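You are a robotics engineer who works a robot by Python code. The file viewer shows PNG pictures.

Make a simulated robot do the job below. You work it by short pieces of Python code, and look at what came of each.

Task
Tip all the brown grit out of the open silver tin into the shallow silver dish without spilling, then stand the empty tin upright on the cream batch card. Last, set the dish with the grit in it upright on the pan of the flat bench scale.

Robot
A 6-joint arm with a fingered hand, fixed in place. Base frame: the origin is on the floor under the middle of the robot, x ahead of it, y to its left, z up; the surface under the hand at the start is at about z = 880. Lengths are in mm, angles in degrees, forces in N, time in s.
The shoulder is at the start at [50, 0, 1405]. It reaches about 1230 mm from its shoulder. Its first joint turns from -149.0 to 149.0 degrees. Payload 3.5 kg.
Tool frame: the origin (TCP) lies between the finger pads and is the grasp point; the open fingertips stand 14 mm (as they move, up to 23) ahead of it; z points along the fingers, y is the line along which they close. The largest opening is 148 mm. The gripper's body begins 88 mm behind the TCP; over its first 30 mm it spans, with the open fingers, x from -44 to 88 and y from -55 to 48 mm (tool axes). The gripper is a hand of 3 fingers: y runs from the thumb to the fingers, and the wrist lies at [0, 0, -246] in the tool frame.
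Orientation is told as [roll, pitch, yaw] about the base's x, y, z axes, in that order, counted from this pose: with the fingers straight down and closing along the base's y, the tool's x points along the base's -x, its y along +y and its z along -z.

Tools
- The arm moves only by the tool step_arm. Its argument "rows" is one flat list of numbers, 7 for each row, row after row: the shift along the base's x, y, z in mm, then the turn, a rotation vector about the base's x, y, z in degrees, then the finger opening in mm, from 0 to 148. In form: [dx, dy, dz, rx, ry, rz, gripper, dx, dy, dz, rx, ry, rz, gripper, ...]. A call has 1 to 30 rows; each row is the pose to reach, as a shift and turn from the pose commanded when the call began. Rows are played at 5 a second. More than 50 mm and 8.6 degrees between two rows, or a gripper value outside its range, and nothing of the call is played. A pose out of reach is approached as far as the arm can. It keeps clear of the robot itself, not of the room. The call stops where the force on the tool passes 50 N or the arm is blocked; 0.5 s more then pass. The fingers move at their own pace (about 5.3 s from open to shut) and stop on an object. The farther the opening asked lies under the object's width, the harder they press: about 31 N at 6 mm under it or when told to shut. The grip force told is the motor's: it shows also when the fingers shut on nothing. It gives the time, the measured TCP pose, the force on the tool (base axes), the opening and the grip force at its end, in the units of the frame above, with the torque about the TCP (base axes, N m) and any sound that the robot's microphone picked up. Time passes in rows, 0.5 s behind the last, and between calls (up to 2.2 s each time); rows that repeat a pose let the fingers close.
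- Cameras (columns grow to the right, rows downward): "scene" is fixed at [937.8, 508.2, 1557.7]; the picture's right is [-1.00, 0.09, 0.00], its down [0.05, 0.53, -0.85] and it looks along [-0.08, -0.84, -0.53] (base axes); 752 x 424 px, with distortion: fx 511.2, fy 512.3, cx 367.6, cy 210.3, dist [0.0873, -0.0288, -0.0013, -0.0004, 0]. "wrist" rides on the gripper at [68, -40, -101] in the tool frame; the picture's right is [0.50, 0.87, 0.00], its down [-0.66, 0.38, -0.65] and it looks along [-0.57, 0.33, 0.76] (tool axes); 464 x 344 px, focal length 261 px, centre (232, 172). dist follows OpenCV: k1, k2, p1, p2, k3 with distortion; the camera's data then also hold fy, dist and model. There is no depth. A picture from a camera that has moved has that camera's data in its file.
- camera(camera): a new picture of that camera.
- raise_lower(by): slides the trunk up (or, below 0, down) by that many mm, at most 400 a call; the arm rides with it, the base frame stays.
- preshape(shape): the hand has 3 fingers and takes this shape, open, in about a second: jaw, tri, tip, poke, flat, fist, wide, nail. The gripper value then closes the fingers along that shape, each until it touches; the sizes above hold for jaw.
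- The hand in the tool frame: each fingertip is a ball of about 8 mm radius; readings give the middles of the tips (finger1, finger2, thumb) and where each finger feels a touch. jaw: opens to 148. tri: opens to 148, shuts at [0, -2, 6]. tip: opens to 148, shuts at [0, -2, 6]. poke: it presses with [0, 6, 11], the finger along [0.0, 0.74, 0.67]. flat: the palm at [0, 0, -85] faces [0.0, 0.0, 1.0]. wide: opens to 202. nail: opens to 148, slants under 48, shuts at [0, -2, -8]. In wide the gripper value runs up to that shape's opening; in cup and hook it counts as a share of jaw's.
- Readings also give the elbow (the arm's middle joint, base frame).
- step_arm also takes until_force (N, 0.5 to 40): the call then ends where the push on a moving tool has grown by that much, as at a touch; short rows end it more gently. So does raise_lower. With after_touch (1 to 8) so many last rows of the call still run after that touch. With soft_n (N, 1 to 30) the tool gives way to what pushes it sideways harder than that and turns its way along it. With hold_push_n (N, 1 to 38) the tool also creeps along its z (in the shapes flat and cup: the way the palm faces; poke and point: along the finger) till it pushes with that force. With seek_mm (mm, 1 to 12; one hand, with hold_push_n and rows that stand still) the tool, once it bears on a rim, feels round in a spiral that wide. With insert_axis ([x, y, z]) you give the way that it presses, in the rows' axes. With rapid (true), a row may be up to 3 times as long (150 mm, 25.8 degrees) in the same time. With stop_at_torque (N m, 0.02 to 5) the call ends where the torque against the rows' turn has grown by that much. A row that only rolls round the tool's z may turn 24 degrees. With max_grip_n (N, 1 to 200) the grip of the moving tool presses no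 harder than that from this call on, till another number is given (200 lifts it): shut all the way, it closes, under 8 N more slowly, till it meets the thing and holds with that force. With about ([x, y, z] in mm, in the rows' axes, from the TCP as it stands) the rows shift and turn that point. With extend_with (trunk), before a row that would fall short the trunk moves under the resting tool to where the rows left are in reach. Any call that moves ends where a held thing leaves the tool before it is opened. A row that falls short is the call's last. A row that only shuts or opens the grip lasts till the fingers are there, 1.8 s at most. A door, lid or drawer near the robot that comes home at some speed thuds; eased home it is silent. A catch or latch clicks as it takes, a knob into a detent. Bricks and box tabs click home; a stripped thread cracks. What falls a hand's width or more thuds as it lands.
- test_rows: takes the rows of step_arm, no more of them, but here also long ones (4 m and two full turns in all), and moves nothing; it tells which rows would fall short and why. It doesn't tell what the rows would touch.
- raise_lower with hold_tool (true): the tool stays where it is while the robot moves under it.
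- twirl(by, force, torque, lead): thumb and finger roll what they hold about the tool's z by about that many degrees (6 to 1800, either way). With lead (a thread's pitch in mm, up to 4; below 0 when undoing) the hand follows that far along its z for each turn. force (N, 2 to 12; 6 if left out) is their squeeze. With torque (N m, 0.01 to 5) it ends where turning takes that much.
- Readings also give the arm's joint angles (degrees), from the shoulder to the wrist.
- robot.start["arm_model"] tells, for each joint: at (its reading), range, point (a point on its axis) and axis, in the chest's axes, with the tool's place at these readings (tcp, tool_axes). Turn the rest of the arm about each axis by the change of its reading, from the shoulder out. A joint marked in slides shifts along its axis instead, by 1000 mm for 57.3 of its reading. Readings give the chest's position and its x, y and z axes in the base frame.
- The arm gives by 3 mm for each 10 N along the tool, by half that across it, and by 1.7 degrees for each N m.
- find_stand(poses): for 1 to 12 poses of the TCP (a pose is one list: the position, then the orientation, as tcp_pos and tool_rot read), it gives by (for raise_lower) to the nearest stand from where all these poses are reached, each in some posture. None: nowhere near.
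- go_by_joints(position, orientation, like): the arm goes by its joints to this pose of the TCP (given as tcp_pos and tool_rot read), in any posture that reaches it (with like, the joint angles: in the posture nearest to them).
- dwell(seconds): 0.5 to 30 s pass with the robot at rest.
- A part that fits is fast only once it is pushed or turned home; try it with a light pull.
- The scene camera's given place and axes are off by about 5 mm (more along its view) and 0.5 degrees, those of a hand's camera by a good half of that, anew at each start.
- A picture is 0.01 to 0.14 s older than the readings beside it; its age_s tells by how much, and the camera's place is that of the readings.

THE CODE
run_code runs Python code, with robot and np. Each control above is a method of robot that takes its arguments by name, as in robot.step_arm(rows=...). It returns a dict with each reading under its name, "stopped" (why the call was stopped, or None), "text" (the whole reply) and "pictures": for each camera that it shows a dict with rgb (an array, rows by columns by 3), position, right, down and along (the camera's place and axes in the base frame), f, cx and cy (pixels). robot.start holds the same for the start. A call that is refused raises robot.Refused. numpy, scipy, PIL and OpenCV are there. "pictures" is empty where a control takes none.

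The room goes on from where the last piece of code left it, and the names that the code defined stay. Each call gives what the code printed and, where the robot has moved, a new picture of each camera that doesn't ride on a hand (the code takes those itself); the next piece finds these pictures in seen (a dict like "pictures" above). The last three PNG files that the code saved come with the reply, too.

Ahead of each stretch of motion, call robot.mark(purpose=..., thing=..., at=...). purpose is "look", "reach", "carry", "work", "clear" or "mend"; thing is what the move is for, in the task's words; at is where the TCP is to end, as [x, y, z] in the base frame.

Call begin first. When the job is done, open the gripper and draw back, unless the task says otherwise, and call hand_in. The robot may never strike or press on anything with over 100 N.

Request:
begin()

```text
The code runs in /workdir/runs/start0.
time: 0.0
tcp_pos: [626.7, -338.4, 1158.9]
tool_rot: [0.0, 0.0, 0.0]
wrist_force: [-0.2, 0.1, -0.3]
moment: [-0.01, -0.01, 0.02]
opening: 148.1
grip_force: 0.0
shape: jaw
fingertips: [[70.4, 41.5, 5.9], [-70.8, 41.1, 6.2], [-0.9, -81.5, 6.0]]
joint angles: [30.3, 0.0, 6.5, 6.5, 0.0, -90.0, -120.3]
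elbow: [537.2, -288.9, 1405.3]
trunk travel left (down, up): [-920.0, 50.0]
chest position: [-0.2, -0.1, 1404.9]
chest axes: [[1.0, 0.0, 0.0], [0.0, 1.0, 0.0], [0.0, 0.0, 1.0]]
at 0 s; pictures: scene
```

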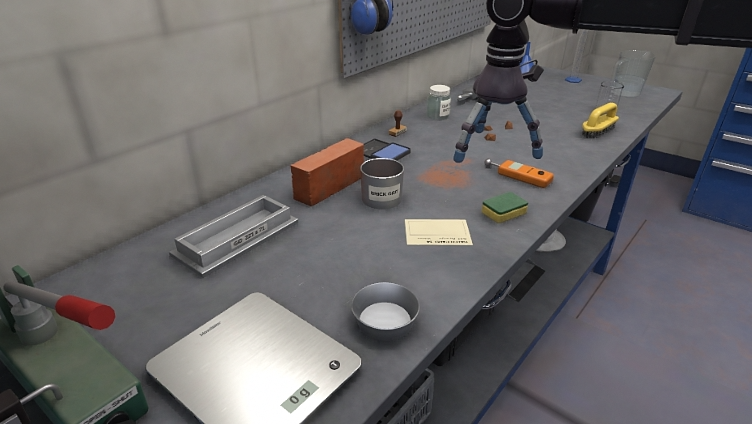

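```python
import numpy as np, cv2, json
from PIL import Image
s=robot.start
print({k:v for k,v in s.items() if k not in('pictures',)})
p=robot.camera(camera='scene')['pictures']['scene']
print({k:v for k,v in p.items() if k!='rgb'})
w=robot.camera(camera='wrist')['pictures']['wrist']
print({k:v for k,v in w.items() if k!='rgb'})
Image.fromarray(p['rgb']).resize((1504,848),Image.LANCZOS).save('s.png')
Image.fromarray(w['rgb']).resize((928,688),Image.LANCZOS).save('w.png')
```

```text
{'stopped': None, 'text': 'time: 0.0\ntcp_pos: [626.7, -338.4, 1158.9]\ntool_rot: [0.0, 0.0, 0.0]\nwrist_force: [-0.2, 0.1, -0.3]\nmoment: [-0.01, -0.01, 0.02]\nopening: 148.1\ngrip_force: 0.0\nshape: jaw\nfingertips: [[70.4, 41.5, 5.9], [-70.8, 41.1, 6.2], [-0.9, -81.5, 6.0]]\njoint angles: [30.3, 0.0, 6.5, 6.5, 0.0, -90.0, -120.3]\nelbow: [537.2, -288.9, 1405.3]\ntrunk travel left (down, up): [-920.0, 50.0]\nchest position: [-0.2, -0.1, 1404.9]\nchest axes: [[1.0, 0.0, 0.0], [0.0, 1.0, 0.0], [0.0, 0.0, 1.0]]', 'time': 0.0, 'tcp_pos': [626.7, -338.4, 1158.9], 'tool_rot': [0.0, 0.0, 0.0], 'wrist_force': [-0.2, 0.1, -0.3], 'moment': [-0.01, -0.01, 0.02], 'opening': 148.1, 'grip_force': 0.0, 'shape': 'jaw', 'fingertips': [[70.4, 41.5, 5.9], [-70.8, 41.1, 6.2], [-0.9, -81.5, 6.0]], 'joint angles': [30.3, 0.0, 6.5, 6.5, 0.0, -90.0, -120.3], 'elbow': [537.2, -288.9, 1405.3], 'trunk travel left (down, up)': [-920.0, 50.0], 'chest position': [-0.2, -0.1, 1404.9], 'chest axes': [[1.0, 0.0, 0.0], [0.0, 1.0, 0.0], [0.0, 0.0, 1.0]], 'arm_model': {'at': [30.32, 0.0, 6.53, 6.53, 0.0, -90.0, -120.32], 'range': [[-147.0, 147.0], [0.0, 0.0], [0.0, 16.0], [0.0, 16.0], [-164.0, 164.0], [-115.0, 115.0], [-172.0, 172.0]], 'point': [[50.0, 0.0, -109.9], [50.1, 0.0, 0.1], [424.7, -219.1, 0.1], [540.4, -286.8, 0.1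], [540.4, -286.8, 0.1], [626.8, -337.3, 0.1], [626.7, -337.3, -64.9]], 'axis': [[0.0, 0.0, -1.0], [0.0, 0.0, 0.0], [0.8632, -0.5049, 0.0], [0.8632, -0.5049, 0.0], [0.8632, -0.5049, 0.0], [-0.5049, -0.8632, 0.0001], [-0.0001, 0.0, -1.0]], 'slides': [False, False, True, True, False, False, False], 'tcp': [626.7, -337.3, -245.6], 'tool_axes': [[-1.0, 0.0, 0.0001], [0.0, 1.0, 0.0], [-0.0001, 0.0, -1.0]]}}
{'position': array([ 937.8,  508.2, 1557.7]), 'right': array([-0.9959,  0.0899,  0.    ]), 'down': array([ 0.0478,  0.5292, -0.8471]), 'along': array([-0.0762, -0.8437, -0.5314]), 'f': 511.2, 'cx': 367.6, 'cy': 210.3, 'fy': 512.3, 'dist': array([ 0.0873, -0.0288, -0.0013, -0.0004,  0.    ]), 'model': 'radial', 'age_s': 0.048}
{'position': array([ 559. , -377.4, 1259.8]), 'right': array([-5.00e-01,  8.66e-01,  6.00e-04]), 'down': array([0.6547, 0.3775, 0.6549]), 'along': array([ 0.5669,  0.3279, -0.7558]), 'f': 260.8, 'cx': 232.0, 'cy': 172.0, 'age_s': 0.023}
at 0 s; pictures: s.png, w.png
```

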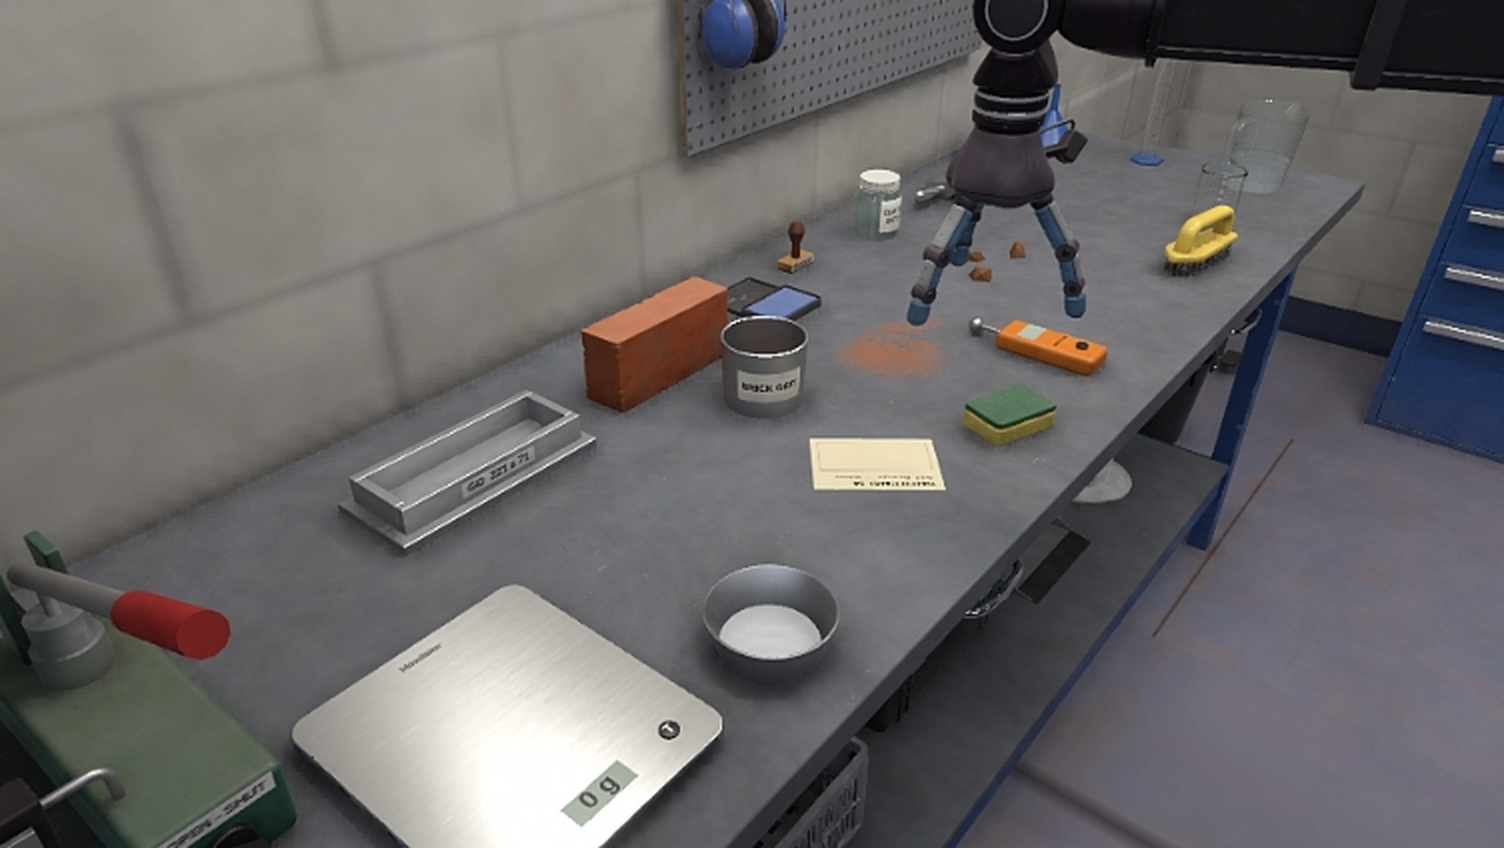

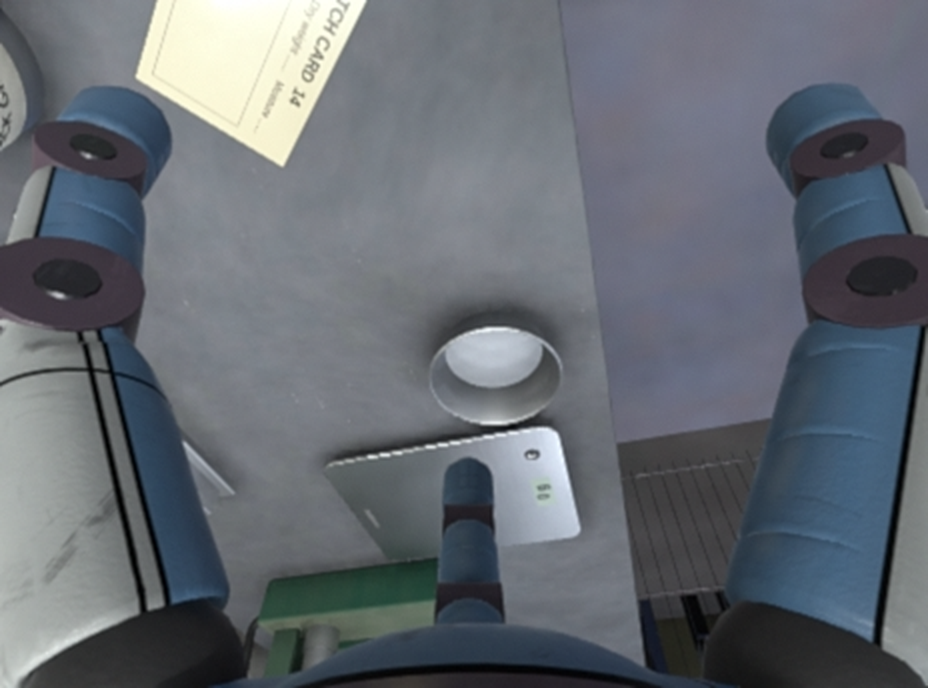

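```python
def ray(c,u,v):
    if 'dist' in c:
        K=np.array([[c['f'],0,c['cx']],[0,c['fy'],c['cy']],[0,0,1]])
        x,y=cv2.undistortPoints(np.array([[[u,v]]],float),K,np.array(c['dist'],float))[0,0]
    else:
        x,y=(u-c['cx'])/c['f'],(v-c['cy'])/c['f']
    d=np.array(c['along'])+x*np.array(c['right'])+y*np.array(c['down'])
    return d/np.linalg.norm(d)
def onz(c,u,v,z):
    d=ray(c,u,v);o=np.array(c['position']);return o+d*(z-o[2])/d[2]
def proj(c,P):
    P=np.atleast_2d(P)-np.array(c['position'])
    x=P@np.array(c['right']);y=P@np.array(c['down']);z=P@np.array(c['along'])
    x=x/z;y=y/z
    if 'dist' in c:
        k1,k2,p1,p2,k3=c['dist'];r=x*x+y*y;s=1+k1*r+k2*r*r+k3*r**3
        x,y=x*s+2*p1*x*y+p2*(r+2*x*x),y*s+p1*(r+2*y*y)+2*p2*x*y
    return np.stack([c['cx']+c['f']*x,c['cy']+c.get('fy',c['f'])*y],-1)
def tri(obs):
    A=np.zeros((3,3));b=np.zeros(3)
    for c,u,v in obs:
        d=ray(c,u,v);M=np.eye(3)-np.outer(d,d);A+=M;b+=M@np.array(c['position'])
    X=np.linalg.solve(A,b)
    return X,[np.round(proj(c,X)[0]-[u,v],1) for c,u,v in obs]
def crop(c,x0,y0,x1,y1,k,name,pts=None,grid=10):
    im=cv2.resize(np.ascontiguousarray(c['rgb'][y0:y1,x0:x1]),None,fx=k,fy=k,interpolation=cv2.INTER_CUBIC)
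    if grid:
        for x in range((x0//grid+1)*grid,x1,grid):
            X=int((x-x0+.5)*k);cv2.line(im,(X,0),(X,8),(255,255,0),1);cv2.putText(im,str(x),(X-12,20),0,.38,(255,255,0),1)
        for y in range((y0//grid+1)*grid,y1,grid):
            Y=int((y-y0+.5)*k);cv2.line(im,(0,Y),(8,Y),(255,255,0),1);cv2.putText(im,str(y),(10,Y+4),0,.38,(255,255,0),1)
    if pts is not None:
        for u,v in pts:
            if abs(u)<5000 and abs(v)<5000: cv2.circle(im,(int((u-x0+.5)*k),int((v-y0+.5)*k)),1,(255,0,0),-1)
    Image.fromarray(im).save(name)
S0=p;W0=w
crop(S0,345,145,420,220,12,'a.png')
crop(S0,340,270,430,350,11,'b.png')
crop(W0,150,145,310,290,6,'c.png')
```

```text
at 0 s; pictures: a.png, b.png, c.png
```

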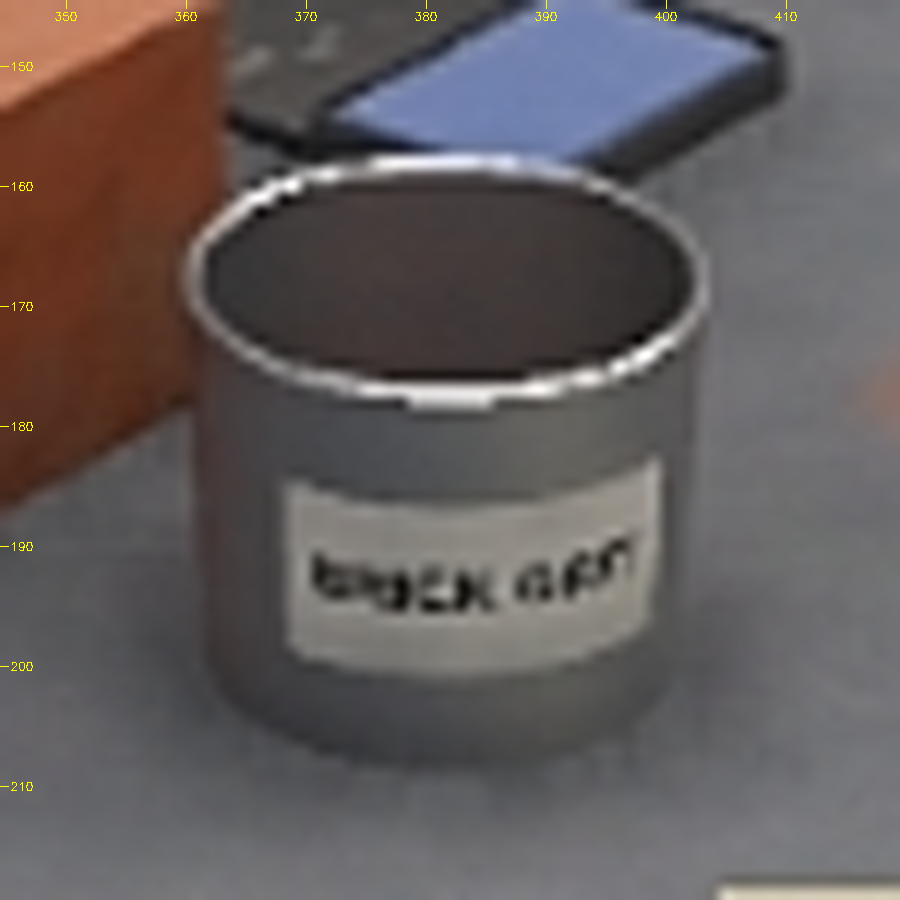

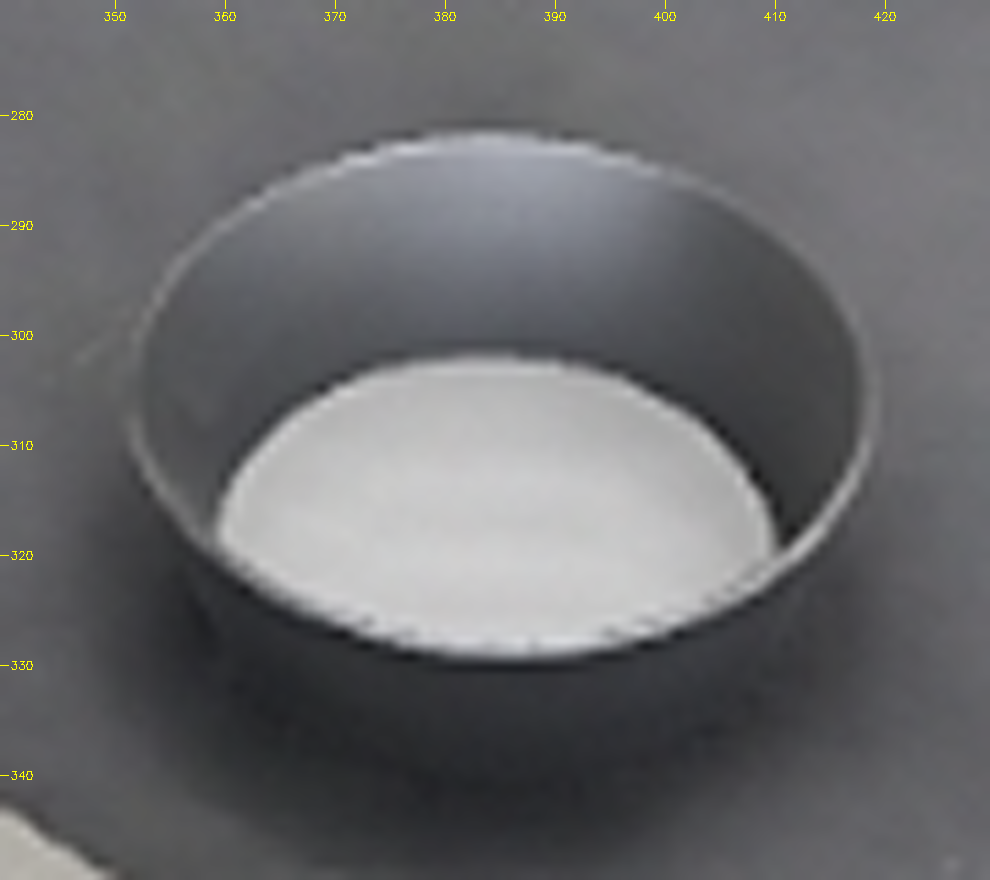

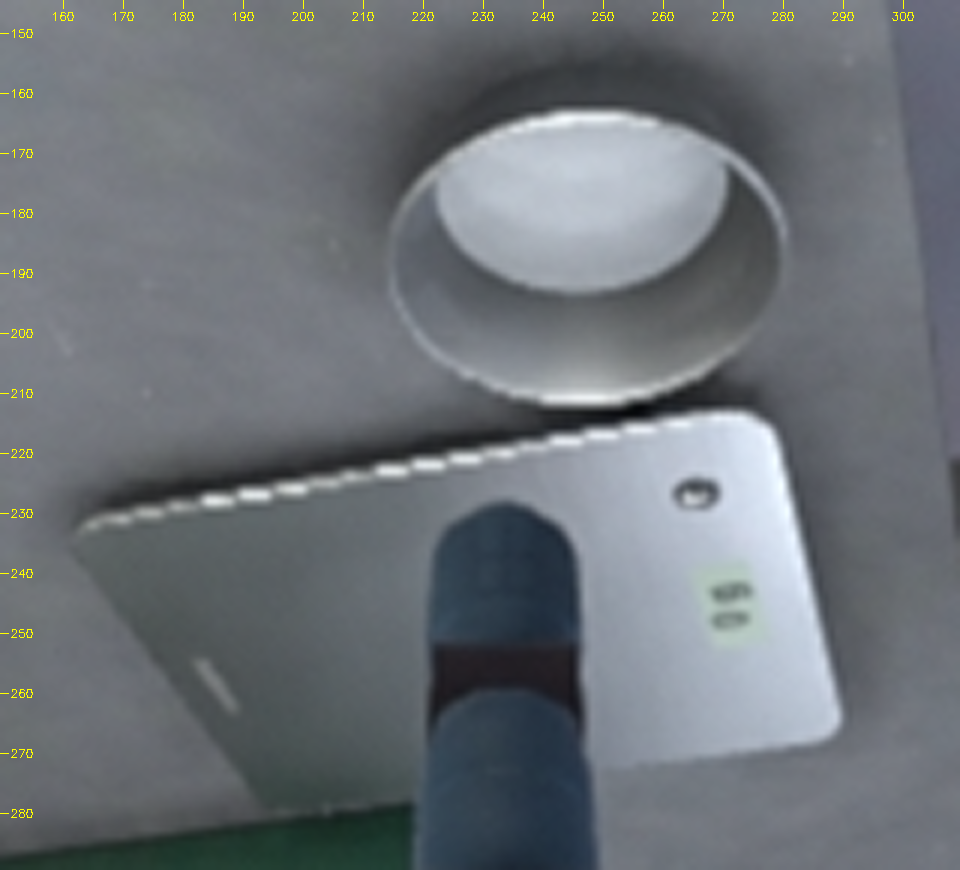

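```python
from scipy.optimize import least_squares
from scipy.spatial.transform import Rotation as Rot
def c2p(x0,y0,k,L): return [(x0+X/k-.5,y0+Y/k-.5) for X,Y in L]
tin_rim=c2p(345,145,12,[(190,272),(230,210),(290,182),(370,164),(450,160),(530,165),(620,190),(680,228),(705,275),(670,335),(610,367),(540,386),(450,391),(360,385),(280,361),(220,322)])
tin_bot=c2p(345,145,12,[(215,685),(260,728),(340,757),(450,768),(540,760),(620,730),(668,685)])
dish_rimS=c2p(340,270,11,[(130,390),(165,280),(250,200),(360,155),(490,136),(620,155),(740,203),(830,285),(872,395),(850,490),(790,562),(670,628),(510,655),(370,635),(250,582),(165,500)])
dish_botS=c2p(340,270,11,[(217,530),(250,455),(330,392),(420,362),(490,355),(580,364),(680,408),(745,465),(775,535)])
dish_rimW=c2p(150,145,6,[(391,265),(410,205),(460,155),(520,125),(590,114),(660,124),(730,157),(772,205),(785,255),(765,315),(710,365),(650,394),(585,402),(520,395),(460,370),(410,322)])
dish_botW=c2p(150,145,6,[(436,190),(450,232),(500,274),(580,293),(660,277),(710,235),(728,180)])
def circ(x,y,z,r,n=360):
    t=np.linspace(0,2*np.pi,n,endpoint=False);return np.stack([x+r*np.cos(t),y+r*np.sin(t),z+0*t],-1)
def cres(c,pts,x,y,z,r):
    return [np.hypot(*(onz(c,u,v,z)[:2]-[x,y]))-r for u,v in pts]
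f=least_squares(lambda q:cres(S0,dish_rimS,*q)+cres(W0,dish_rimW,*q),[850,-200,920,60]);print('dish rim',f.x,np.std(f.fun))
f=least_squares(lambda q:cres(S0,dish_botS,*q)+cres(W0,dish_botW,*q),[850,-200,880,60]);print('dish bot',f.x,np.std(f.fun))
for z in (880,885,915,920,925):
  for c,P in((S0,dish_rimS if z>900 else dish_botS),(W0,dish_rimW if z>900 else dish_botW)):
    f=least_squares(lambda q:cres(c,P,q[0],q[1],z,q[2]),[850,-200,60]);print(z,f.x.round(1))
f=least_squares(lambda q:cres(S0,tin_rim,*q)+cres(S0,tin_bot,q[0],q[1],880,q[3]),[800,-600,980,50]);print('tin',f.x,np.std(f.fun))
crop(S0,390,200,490,260,10,'a.png')
crop(W0,0,0,200,100,5,'b.png')
crop(S0,130,280,380,424,5,'c.png')
```

```text
dish rim [ 841.06827596 -184.44947825  917.57213213   61.13178037] 2.0493134616896644
dish bot [ 841.28444014 -183.63008777  881.31085064   47.16562864] 1.9797734216212795
880 [ 843.2 -186.    47.4]
880 [ 839.3 -182.1   47.4]
885 [ 843.9 -180.9   47.1]
885 [ 835.6 -184.7   46.8]
915 [ 843.1 -188.6   61.7]
915 [ 840.8 -181.4   61.2]
920 [ 843.8 -183.2   61.2]
920 [ 836.7 -184.3   60.3]
925 [ 844.6 -177.8   60.7]
925 [ 832.6 -187.1   59.4]
tin [ 799.83470025 -625.39140371  968.94843848   52.84930958] 0.5270946923302713
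at 0 s; pictures: a.png, b.png, c.png
```

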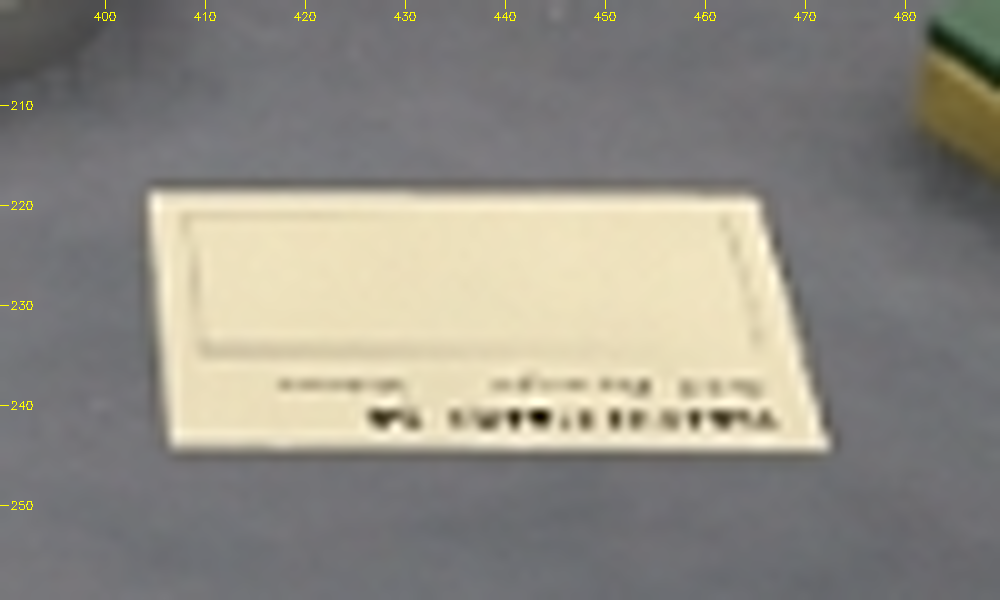

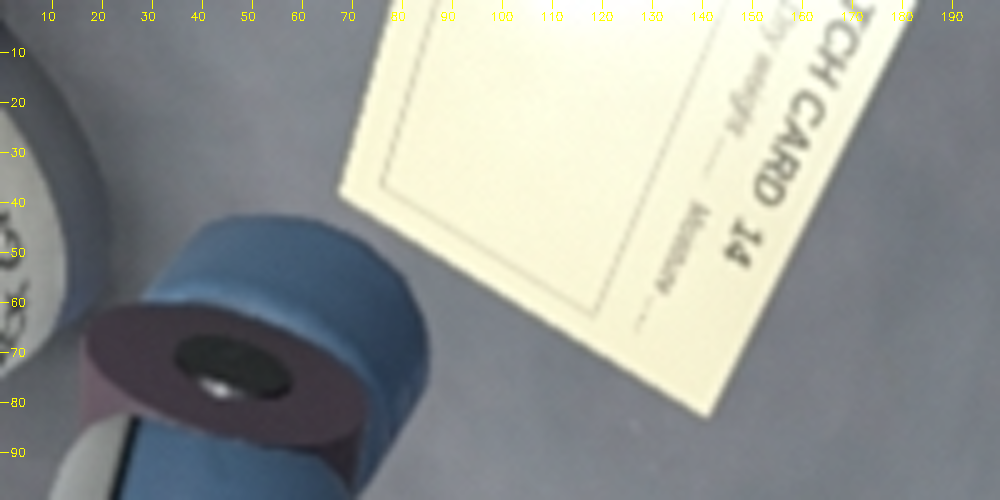

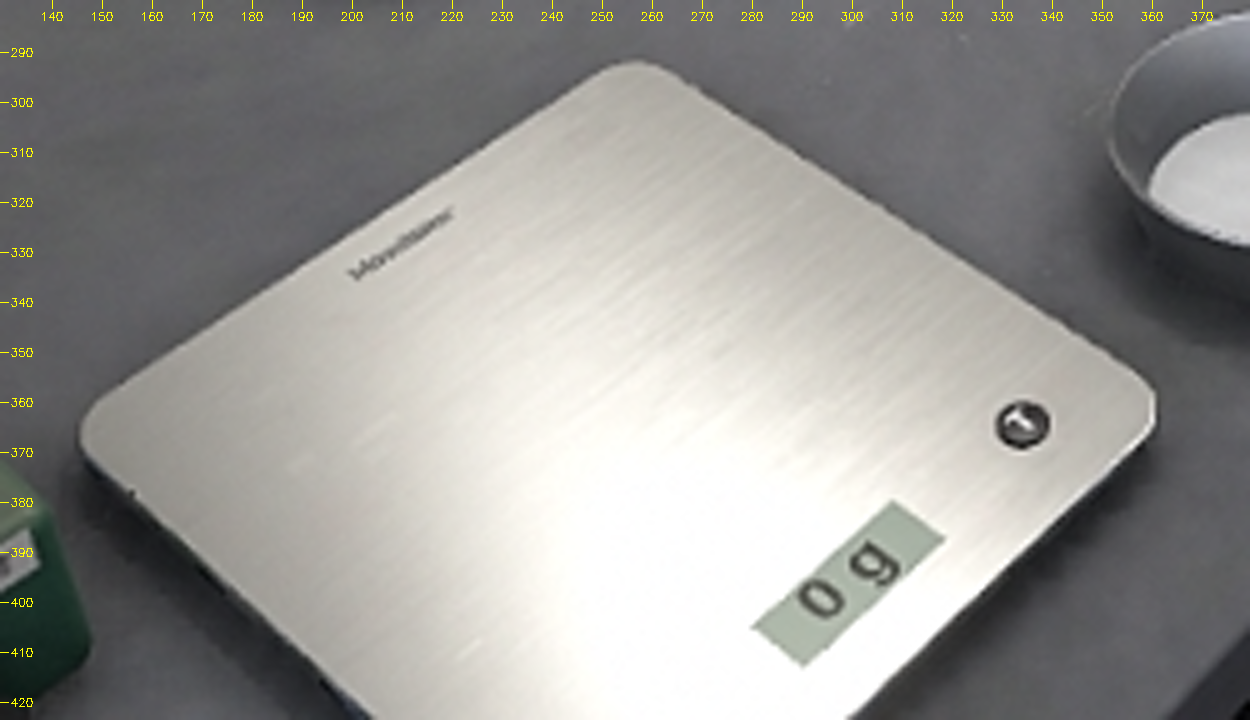

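```python
cardS=c2p(390,200,10,[(148,191),(758,197),(831,449),(171,447)])
cardW=c2p(0,0,5,[(338,194),(709,418)])
print('card',[onz(S0,*q,880.5).round(1) for q in cardS]);print([onz(W0,*q,880.5).round(1) for q in cardW])
print(tri([(S0,*cardS[0]),(W0,*cardW[0])]),tri([(S0,*cardS[3]),(W0,*cardW[1])]))
bS=c2p(130,280,5,[(1022,424)])[0];bW=c2p(150,145,6,[(696,494)])[0]
print('button',tri([(S0,*bS),(W0,*bW)]))
lS=c2p(130,280,5,[(400,244)])[0];lW=c2p(150,145,6,[(217,686)])[0]
print('logo',tri([(S0,*lS),(W0,*lW)]))
for z in (900,905):
  print('scale',[onz(S0,*q,z).round(1) for q in c2p(130,280,5,[(637,45),(1180,398),(57,435)])], [onz(W0,*q,z).round(1) for q in c2p(150,145,6,[(60,520),(770,405),(848,738),(268,820)])])
print('brick bottom',[onz(S0,u/2,v/2,880).round() for u,v in[(587,398),(622,411),(725,357)]])
for z in(960,975,990):print('brick top',z,[onz(S0,u/2,v/2,z).round() for u,v in[(582,328),(617,343),(727,288),(696,277)]])
print('sponge',[onz(S0,u/2,v/2,880).round() for u,v in[(965,425),(1000,447),(1054,425)]])
print('edge',[onz(S0,u/2,v/2,880).round() for u,v in[(725,845),(1000,555),(1362,186)]])
print('wall',[onz(S0,u/2,v/2,880).round() for u,v in[(100,550),(570,335),(850,205)]])
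print('mould',[onz(S0,u/2,v/2,885).round() for u,v in[(340,505),(405,546),(596,438)]])
print('orange',[onz(S0,u/2,v/2,890).round() for u,v in[(975,327),(1100,360)]])
print('press',[onz(S0,u/2,v/2,880).round() for u,v in[(295,820)]])
print('red handle',[onz(S0,103,317,z).round() for z in (1000,1050,1100,1150)])
```

```text
card [array([ 755.3, -521.2,  880.5]), array([ 609. , -505.4,  880.5]), array([ 618.7, -402.4,  880.5]), array([ 766.1, -416.2,  880.5])]
[array([ 749.2, -520.9,  880.5]), array([ 759.5, -416.9,  880.5])]
(array([ 753.10218774, -523.78379623,  876.94569592]), [array([0.7, 0.6]), array([-1.4,  0.9])]) (array([ 763.67138767, -418.46084932,  876.98086836]), [array([0.8, 0.6]), array([-1.2,  0.9])])
button (array([938.55529368, -72.80881842, 896.39017458]), [array([1.3, 0.9]), array([-0.9,  0.7])])
logo (array([1154.30007099, -174.78417014,  895.82074178]), [array([0.9, 1.1]), array([-0.7,  0.7])])
scale [array([1082.8, -271.7,  900. ]), array([888.3, -77.7, 900. ]), array([1248.2,  -99.3,  900. ])] [array([1065.1, -275. ,  900. ]), array([877.2, -82. , 900. ]), array([1042.9,   84. ,  900. ]), array([1241.2, -108.3,  900. ])]
scale [array([1081.7, -265.8,  905. ]), array([888.7, -73.2, 905. ]), array([1245.9,  -94.6,  905. ])] [array([1058.1, -276.5,  905. ]), array([872.8, -86.1, 905. ]), array([1036.2,   77.6,  905. ]), array([1231.8, -112.1,  905. ])]
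brick bottom [array([1026., -639.,  880.]), array([ 981., -603.,  880.]), array([ 840., -734.,  880.])]
brick top 960 [array([1027., -680.,  960.]), array([ 983., -635.,  960.]), array([ 832., -785.,  960.]), array([ 873., -825.,  960.])]
brick top 975 [array([1025., -650.,  975.]), array([ 982., -606.,  975.]), array([ 835., -752.,  975.]), array([ 875., -792.,  975.])]
brick top 990 [array([1023., -620.,  990.]), array([ 980., -578.,  990.]), array([ 838., -720.,  990.]), array([ 876., -758.,  990.])]
sponge [array([ 559., -532.,  880.]), array([ 532., -480.,  880.]), array([ 451., -522.,  880.])]
edge [array([902.,  23., 880.]), array([ 593., -285.,  880.]), array([ -402., -1282.,   880.])]
wall [array([1504., -379.,  880.]), array([1056., -818.,  880.]), array([  560., -1299.,   880.])]
mould [array([1283., -427.,  885.]), array([1201., -349.,  885.]), array([1012., -536.,  885.])]
orange [array([ 478., -771.,  890.]), array([ 341., -659.,  890.])]
press [array([1224.,  -31.,  880.])]
red handle [array([1284., -111., 1000.]), array([1253.,  -55., 1050.]), array([1222.,    0., 1100.]), array([1191.,   56., 1150.])]
at 0 s; pictures: none, as the robot has not moved
```

```python
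R0=np.array([[-1,0,0],[0,1,0],[0,0,-1.]])
def toolR(rpy): return Rot.from_euler('xyz',rpy,degrees=True).as_matrix()@R0
tips=np.array(s['fingertips'])@toolR(s['tool_rot']).T+s['tcp_pos']
print(tips,proj(S0,tips))
ax=[np.array(s['tcp_pos'])+[0,0,h] for h in (0,85,136,246)]
crop(S0,440,0,580,175,6,'a.png',np.vstack([proj(S0,tips),proj(S0,ax),proj(S0,W0['position'])]))
crop(W0,0,0,464,344,3,'b.png',proj(W0,tips),grid=20)
print(proj(W0,tips))
import os;print(os.listdir('.'))
print([m for m in dir(robot) if not m.startswith('_')])
```

```text
[[ 556.3 -296.9 1153. ]
 [ 697.5 -297.3 1152.7]
 [ 627.6 -419.9 1152.9]] [[539.59982766 153.33926684]
 [461.39389242 156.94231185]
 [481.13810057 127.95409107]]
[[407.37112682  69.9318094 ]
 [232.07349658 243.29745713]
 [ 56.48079732  70.53910598]]
['now.json', '.link', '.new', 'a.png', '.mark', 'c.png', 's.png', 'w.png', '.shown', 'printed.txt', 'pics', 'b.png']
['Refused', 'start']
at 0 s; pictures: a.png, b.png
```

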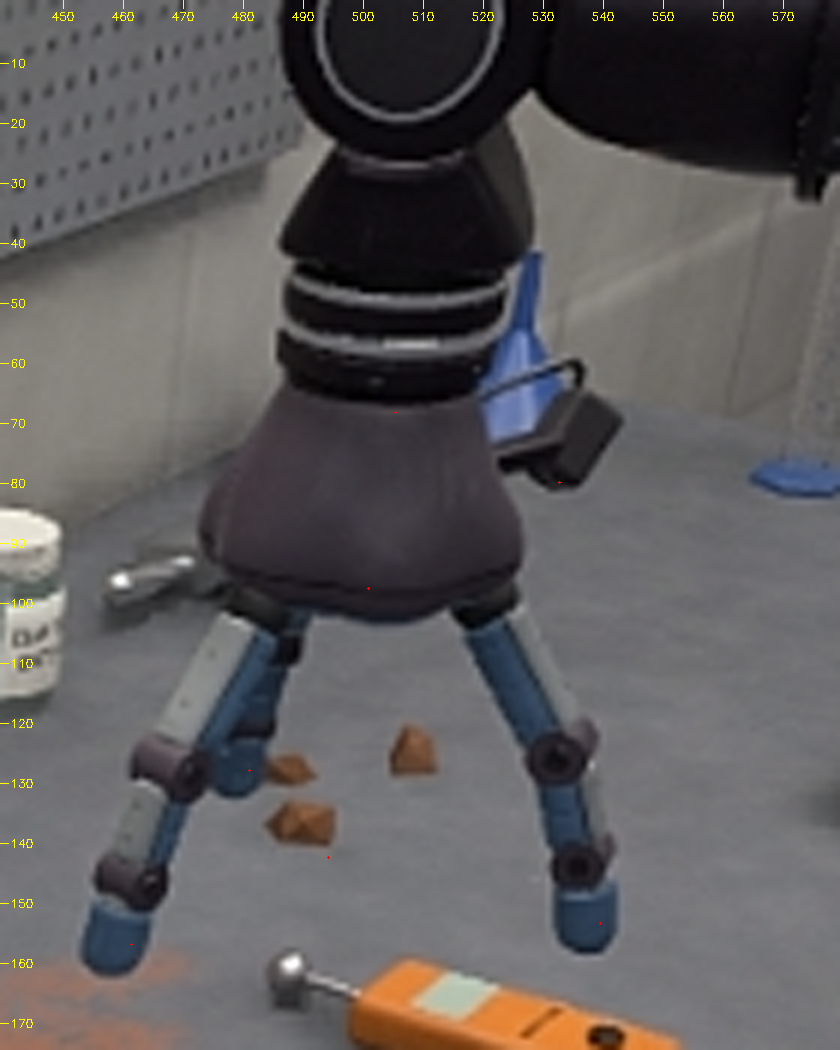

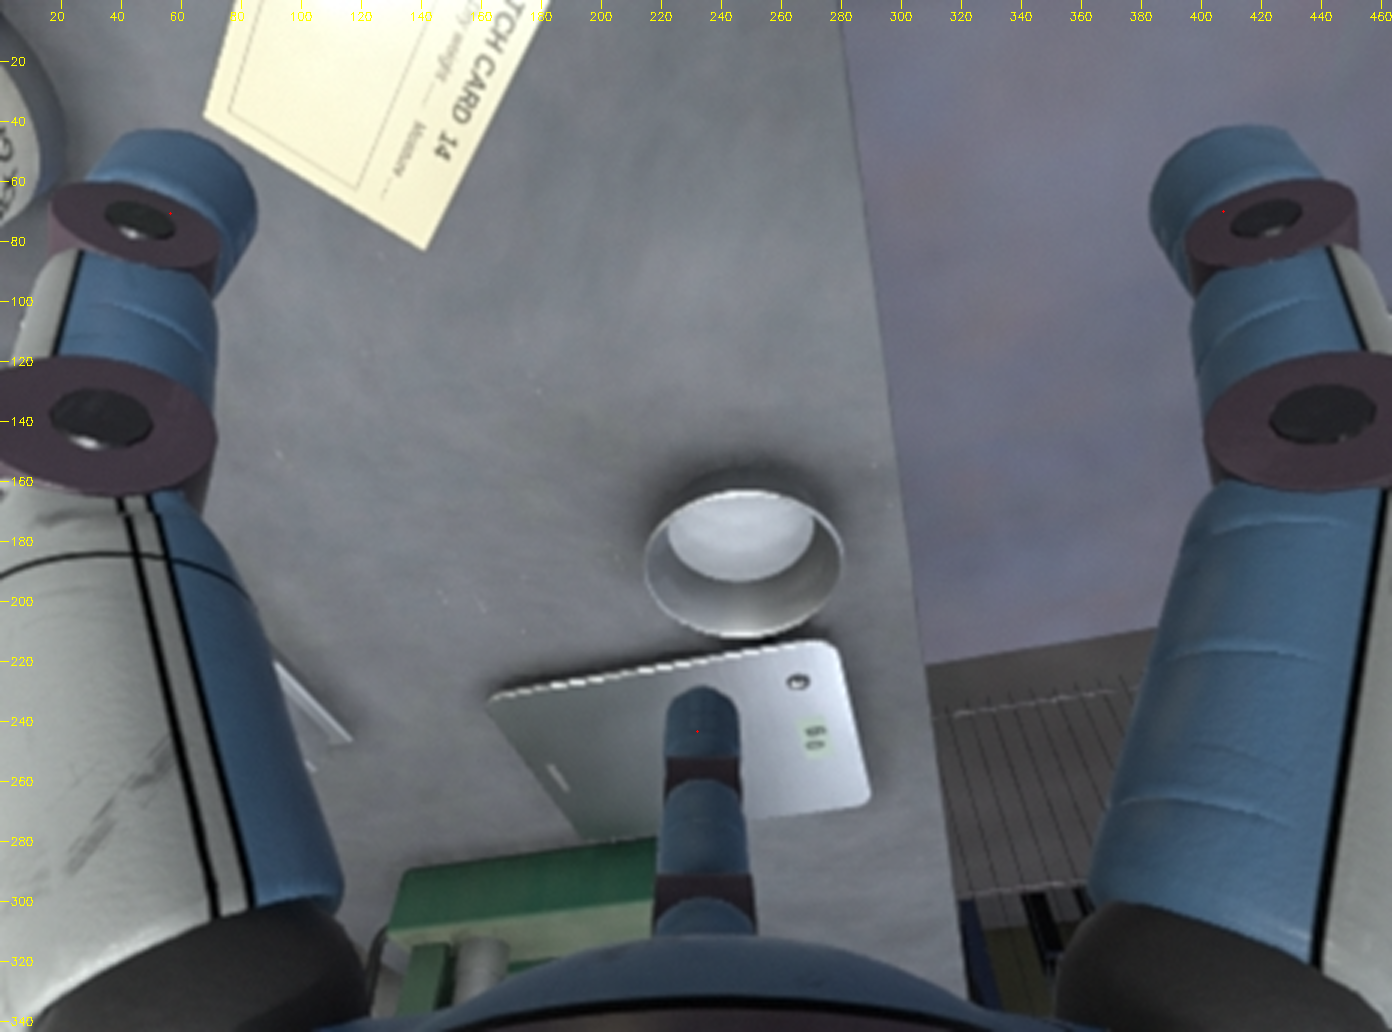

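```python
tipS=c2p(440,0,6,[(585,922),(114,944),(235,768)])
def adj(c,q):
    c=dict(c);M=Rot.from_rotvec(q[3:6],degrees=True).as_matrix()
    c['position']=np.array(c['position'])+q[:3]
    for k in('right','down','along'):c[k]=M@np.array(c[k])
    return c
def res(q):
    S=adj(S0,q[:6]);W=adj(W0,q[6:12]);r=[]
    r+=list((proj(S,tips)-tipS).ravel()/.5)
    for a,b in((cardS[0],cardW[0]),(cardS[3],cardW[1]),(bS,bW),(lS,lW)):
        X,e=tri([(S,*a),(W,*b)]);r+=list((proj(S,X)[0]-a)/.4)+list((proj(W,X)[0]-b)/.4)
        if a in cardS: r.append((X[2]-q[12]-.4)/.3)
    r+=cres(S,dish_rimS,*q[13:17])+cres(W,dish_rimW,*q[13:17])
    r+=cres(S,dish_botS,*q[13:15],*q[17:19])+cres(W,dish_botW,*q[13:15],*q[17:19])
    r+=list(q[:3]/4)+list(q[3:6]/.4)+list(q[6:9]/2.5)+list(q[9:12]/.25)+[(q[12]-880)/4]
    return r
f=least_squares(res,[0]*12+[880,840,-184,918,61,882,47]);print(f.x.round(2),np.std(f.fun))
qS=f.x[:6];S=adj(S0,qS);zt=f.x[12]
g=least_squares(lambda q:cres(S,tin_rim,*q)+cres(S,tin_bot,q[0],q[1],zt,q[3]),[800,-600,980,50]);print('tin',g.x)
tcp=np.array(s['tcp_pos'])
for i,L in((0,[(480,595),(563,752),(583,862),(585,922)]),(1,[(257,595),(168,765),(131,880),(114,944)])):
    e=tips[i]-tcp;e[2]=0;e/=np.linalg.norm(e);n=np.cross(e,[0,0,1])
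    for u,v in c2p(440,0,6,L):
        d=ray(S,u,v);X=S['position']+d*((tcp-S['position'])@n)/(d@n);print(i,round((X-tcp)@e,1),round(tcp[2]-X[2],1))
print(robot.test_rows(rows=[170,-285,-220,0,0,0,148])['text'])
```

```text
[-3.8800e+00 -1.0900e+00 -2.8000e-01  6.0000e-02  4.0000e-02 -6.0000e-02
 -5.1000e-01  1.8000e-01  2.0100e+00 -0.0000e+00  4.0000e-02 -1.5000e-01
  8.7820e+02  8.3863e+02 -1.8323e+02  9.1918e+02  6.0960e+01  8.8215e+02
  4.7310e+01] 0.4387849441981483
tin [ 794.18929525 -626.38847789  967.24787292   52.83225891]
0 36.0 -87.6
0 66.5 -45.1
0 78.0 -12.6
0 81.8 6.0
1 40.1 -91.0
1 68.2 -46.5
1 78.1 -13.1
1 82.3 6.4
would fall short: row 1 (row 1: the arm can't take that pose from this posture; short by 397.0 mm and 0.0 degrees; no clear posture reaches the last pose from here; with extend_with the robot looks for a place from which the rows are in reach)
fingertips at the last pose, as now bent (base frame): [[726.0, -581.0, 933.0], [868.0, -581.0, 933.0], [797.0, -704.0, 933.0]]
at 0 s; pictures: scene
```

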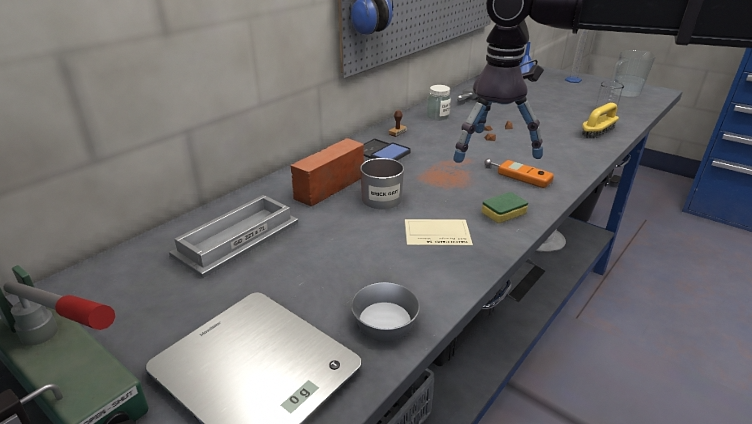

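```python
for r in ([170,-285,0,0,0,0,148],[0,0,-20,0,0,0,148],[0,0,-60,0,0,0,148],[0,0,-120,0,0,0,148],[0,0,-220,0,0,0,148],[0,0,40,0,0,0,148],[100,-100,0,0,0,0,148],[170,-285,-100,0,0,0,148]):
    print(r,robot.test_rows(rows=r)['text'].split('\n')[0])
rows=[]
for t in np.linspace(.1,1,10): rows+=[170*t,-285*t,-220*t,0,0,0,148]
print(robot.test_rows(rows=rows)['text'])
print(robot.find_stand(poses=[[794,-626,940,0,0,0]]))
```

```text
[170, -285, 0, 0, 0, 0, 148] every row is in reach
[0, 0, -20, 0, 0, 0, 148] would fall short: row 1 (row 1: the arm can't take that pose from this posture; short by 20.0 mm and 0.0 degrees; no clear posture reaches the last pose from here; with extend_with the robot looks for a place from which the rows are in reach)
[0, 0, -60, 0, 0, 0, 148] would fall short: row 1 (row 1: the arm can't take that pose from this posture; short by 60.0 mm and 0.0 degrees; no clear posture reaches the last pose from here; with extend_with the robot looks for a place from which the rows are in reach)
[0, 0, -120, 0, 0, 0, 148] would fall short: row 1 (row 1: the arm can't take that pose from this posture; short by 119.0 mm and 0.0 degrees; no clear posture reaches the last pose from here; with extend_with the robot looks for a place from which the rows are in reach)
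[0, 0, -220, 0, 0, 0, 148] would fall short: row 1 (row 1: the arm can't take that pose from this posture; short by 219.0 mm and 0.0 degrees; no clear posture reaches the last pose from here; with extend_with the robot looks for a place from which the rows are in reach)
[0, 0, 40, 0, 0, 0, 148] would fall short: row 1 (row 1: the arm can't take that pose from this posture; short by 41.0 mm and 0.0 degrees; no clear posture reaches the last pose from here; with extend_with the robot looks for a place from which the rows are in reach)
[100, -100, 0, 0, 0, 0, 148] every row is in reach
[170, -285, -100, 0, 0, 0, 148] would fall short: row 1 (row 1: the arm can't take that pose from this posture; short by 342.0 mm and 0.0 degrees; the last pose is in reach with the trunk moved by -100.0 mm; with extend_with the robot looks for a place from which the rows are in reach)
would fall short: row 1, 2, 3, 4, 5, 6, 7, 8, 9, 10 (row 1: the arm can't take that pose from this posture; short by 38.0 mm and 0.0 degrees; no clear posture reaches the last pose from here; with extend_with the robot looks for a place from which the rows are in reach)
fingertips at the last pose, as now bent (base frame): [[726.0, -581.0, 933.0], [868.0, -581.0, 933.0], [797.0, -704.0, 933.0]]
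{'stopped': None, 'text': 'by: None', 'by': None, 'pictures': {}}
at 0 s; pictures: scene
```

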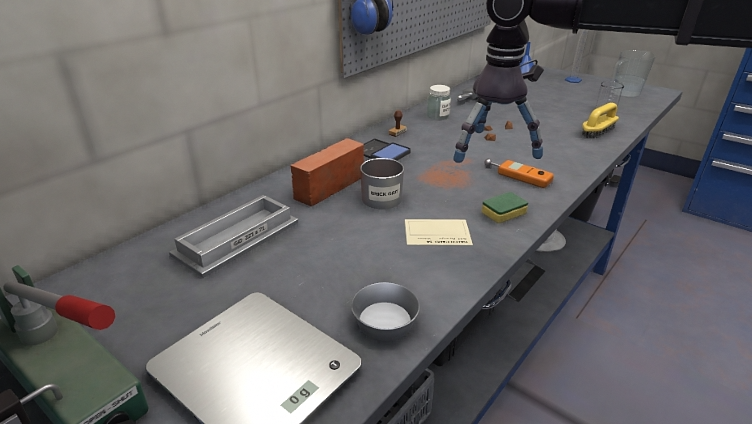

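```python
Z=np.array([0,0,1.]);SH=np.array([50,0,0.])
def fk(az,rad,zw,p,j7):
    a=np.array([np.cos(np.radians(az)),np.sin(np.radians(az)),0]);cp,sp=np.cos(np.radians(p)),np.sin(np.radians(p))
    z=cp*a-sp*Z;n=sp*a+cp*Z;y=-n;M=np.stack([np.cross(y,z),y,z],1)@Rot.from_euler('z',j7+180,degrees=True).as_matrix()
    return SH+a*rad+Z*zw+245.7*z,M
def mkrows(q0,Q,G):
    P0,M0=fk(*q0);rows=[];prev=(P0,M0);mx=[0,0]
    for q,g in zip(Q,G):
        P,M=fk(*q);rows+=list(P-P0)+list(Rot.from_matrix(M@M0.T).as_rotvec(degrees=True))+[g]
        mx=[max(mx[0],np.linalg.norm(P-prev[0])),max(mx[1],np.degrees(Rot.from_matrix(M@prev[1].T).magnitude()))];prev=(P,M)
    return [float(x) for x in rows],np.round(mx,1)
def ease(n,k=3):
    v=np.minimum(np.minimum(np.arange(1,n+1),np.arange(n,0,-1))/(k+1),1);return np.cumsum(v)/v.sum()
Ms=toolR(s['tool_rot']);camT={k:Ms.T@np.array(W0[k]) for k in('right','down','along')};camP=np.array([67.7,-39.1,-101])
def wcam(P,M):
    c={k:M@v for k,v in camT.items()};c.update(position=P+M@camP,f=260.8,cx=232,cy=172);return c
def polar(xy): d=np.array(xy[:2])-SH[:2];return np.degrees(np.arctan2(d[1],d[0])),np.hypot(*d)
q0=np.array([-30.32,668.2,1404.9,90,-120.32]);print(fk(*q0))
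tin=np.array([794.2,-626.4]);azT,radT=polar(tin);print(azT,radT)
q1=np.array([azT,660,1404.9,15,60])
Q=[q0+(q1-q0)*t for t in ease(29,3)]
rows,mx=mkrows(q0,Q,[148]*len(Q));print(mx,robot.test_rows(rows=rows)['text'])
for i,q in enumerate(Q): print(i,proj(wcam(*fk(*q)),[[*tin,967],[*tin,880]]).round().tolist())
for dz in(100,200,300,399):
    q=q1-[0,0,dz,0,0];print(dz,fk(*q)[0].round(),proj(wcam(*fk(*q)),[[*tin,967],[*tin,880]]).round().tolist())
```

```text
(array([ 626.80319282, -337.32672108, 1159.2       ]), array([[-1.00000000e+00, -2.91278608e-17,  5.28569428e-17],
       [-6.61726189e-17,  1.00000000e+00, -3.09118594e-17],
       [-5.28569428e-17, -3.09118594e-17, -1.00000000e+00]]))
-40.08762827695992 972.7335709226859
[13.6  7.9] would fall short: row 27 (row 27: the arm can't take that pose from this posture; short by 12.0 mm and 342.0 degrees; another posture of the arm reaches the last pose; with extend_with the robot looks for a place from which the rows are in reach)
fingertips at the last pose, as now bent (base frame): [[757.0, -595.0, 1419.0], [687.0, -629.0, 1300.0], [778.0, -520.0, 1300.0]]
0 [[-73.0, 53.0], [-15.0, 32.0]]
1 [[-46.0, 66.0], [5.0, 43.0]]
2 [[-11.0, 82.0], [32.0, 56.0]]
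3 [[27.0, 96.0], [62.0, 67.0]]
4 [[59.0, 104.0], [88.0, 73.0]]
5 [[86.0, 108.0], [110.0, 74.0]]
6 [[109.0, 108.0], [128.0, 73.0]]
7 [[128.0, 105.0], [143.0, 68.0]]
8 [[144.0, 100.0], [155.0, 61.0]]
9 [[157.0, 92.0], [164.0, 51.0]]
10 [[166.0, 83.0], [169.0, 40.0]]
11 [[172.0, 71.0], [170.0, 27.0]]
12 [[174.0, 59.0], [168.0, 13.0]]
13 [[173.0, 47.0], [161.0, -0.0]]
14 [[167.0, 35.0], [150.0, -13.0]]
15 [[158.0, 24.0], [135.0, -23.0]]
16 [[144.0, 15.0], [116.0, -30.0]]
17 [[128.0, 9.0], [94.0, -32.0]]
18 [[109.0, 8.0], [71.0, -29.0]]
19 [[89.0, 12.0], [48.0, -19.0]]
20 [[69.0, 21.0], [27.0, -4.0]]
21 [[50.0, 36.0], [8.0, 18.0]]
22 [[35.0, 56.0], [-5.0, 45.0]]
23 [[24.0, 80.0], [-14.0, 75.0]]
24 [[17.0, 107.0], [-17.0, 107.0]]
25 [[15.0, 136.0], [-14.0, 141.0]]
26 [[17.0, 158.0], [-9.0, 166.0]]
27 [[20.0, 173.0], [-4.0, 182.0]]
28 [[22.0, 180.0], [-2.0, 190.0]]
100 [ 737. -578. 1241.] [[57.0, 165.0], [26.0, 178.0]]
200 [ 737. -578. 1141.] [[105.0, 144.0], [62.0, 163.0]]
300 [ 737. -578. 1041.] [[177.0, 114.0], [113.0, 141.0]]
399 [ 737. -578.  942.] [[292.0, 65.0], [188.0, 109.0]]
at 0 s; pictures: scene
```

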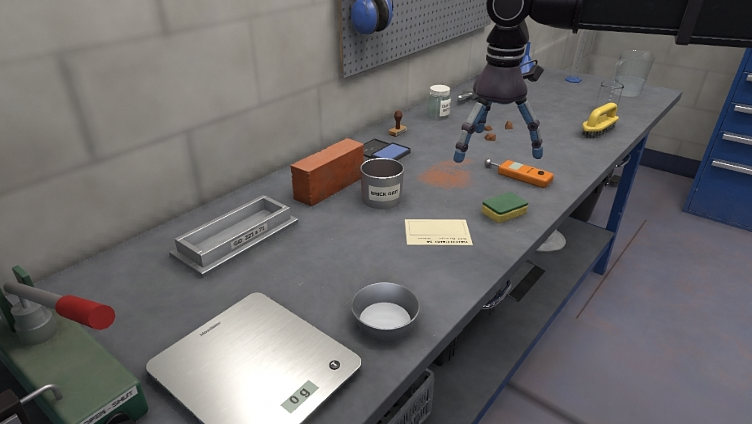

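```python
def mkrows(q0,Q,G):
    P0,M0=fk(*q0);rows=[];prev=(P0,M0);mx=[0,0];pv=np.zeros(3)
    for q,g in zip(Q,G):
        P,M=fk(*q);v=Rot.from_matrix(M@M0.T).as_rotvec(degrees=True);n=np.linalg.norm(v)
        if n>90:
            v2=v*(n-360)/n
            if np.linalg.norm(v2-pv)<np.linalg.norm(v-pv):v=v2
        rows+=list(P-P0)+list(v)+[g]
        mx=[max(mx[0],np.linalg.norm(P-prev[0])),max(mx[1],np.linalg.norm(v-pv))];prev=(P,M);pv=v
    return [float(x) for x in rows],np.round(mx,1)
q1=np.array([azT,655,1404.9,12,60])
Q=[q0+(q1-q0)*t for t in ease(30,3)]
rows,mx=mkrows(q0,Q,[148]*len(Q));T=robot.test_rows(rows=rows)['text'];print(mx,T)
if T.startswith('every') and mx[1]<8.6:
    robot.mark(purpose='reach',thing='open silver tin',at=[794,-626,945])
    r=robot.step_arm(rows=rows);print(r['text']);qc=q1.copy()
    W1=robot.camera(camera='wrist')['pictures']['wrist'];crop(W1,0,0,464,344,2,'w.png',grid=20)
```

```text
[13.5  9.2] every row is in reach
fingertips at the last pose, as now bent (base frame): [[752.0, -591.0, 1432.0], [687.0, -629.0, 1312.0], [779.0, -520.0, 1312.0]]
at 0 s; pictures: scene
```

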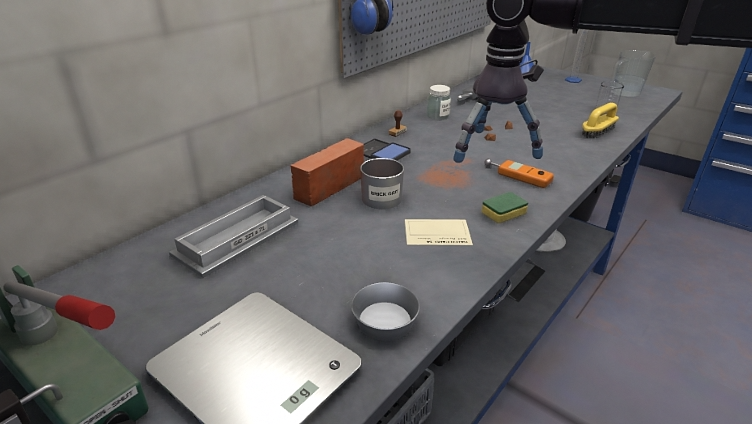

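```python
ts=np.linspace(0,1,201);rr,_=mkrows(q0,[q0+(q1-q0)*t for t in ts],[148]*201);V=np.array(rr).reshape(-1,7)[:,3:6]
L=np.r_[0,np.cumsum(np.linalg.norm(np.diff(V,axis=0),axis=1))]
Q=[q0+(q1-q0)*t for t in np.interp(ease(30,3)*L[-1],L,ts)]
rows,mx=mkrows(q0,Q,[148]*len(Q));T=robot.test_rows(rows=rows)['text'];print(mx,T)
if T.startswith('every') and mx[1]<8.6:
    robot.mark(purpose='reach',thing='open silver tin',at=[794,-626,945])
    r=robot.step_arm(rows=rows);print(r['text']);qc=q1.copy();r1=r
    W1=robot.camera(camera='wrist')['pictures']['wrist'];crop(W1,0,0,464,344,2,'w.png',grid=20)
```

```text
[13.6  8. ] every row is in reach
fingertips at the last pose, as now bent (base frame): [[752.0, -591.0, 1432.0], [687.0, -629.0, 1312.0], [779.0, -520.0, 1312.0]]
time: 6.7
tcp_pos: [734.7, -576.4, 1354.2]
tool_rot: [66.8, 57.7, -150.2]
wrist_force: [-0.3, 0.8, -0.3]
moment: [-0.04, -0.01, -0.03]
opening: 148.1
grip_force: 0.0
shape: jaw
fingertips: [[70.4, 41.5, 5.9], [-70.8, 41.1, 6.2], [-0.9, -81.5, 6.0]]
joint angles: [40.0, 0.0, 6.2, 6.2, -1.0, -12.1, 61.0]
elbow: [476.9, -356.1, 1407.1]
joints allow a turn about the tool's z of: [110.0, -230.0]
trunk travel left (down, up): [-920.0, 50.0]
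chest position: [0.0, -0.8, 1404.8]
chest axes: [[1.0, 0.0, 0.0], [0.0, 1.0, 0.0], [0.0, 0.0, 1.0]]
at 7 s; pictures: scene, w.png
```

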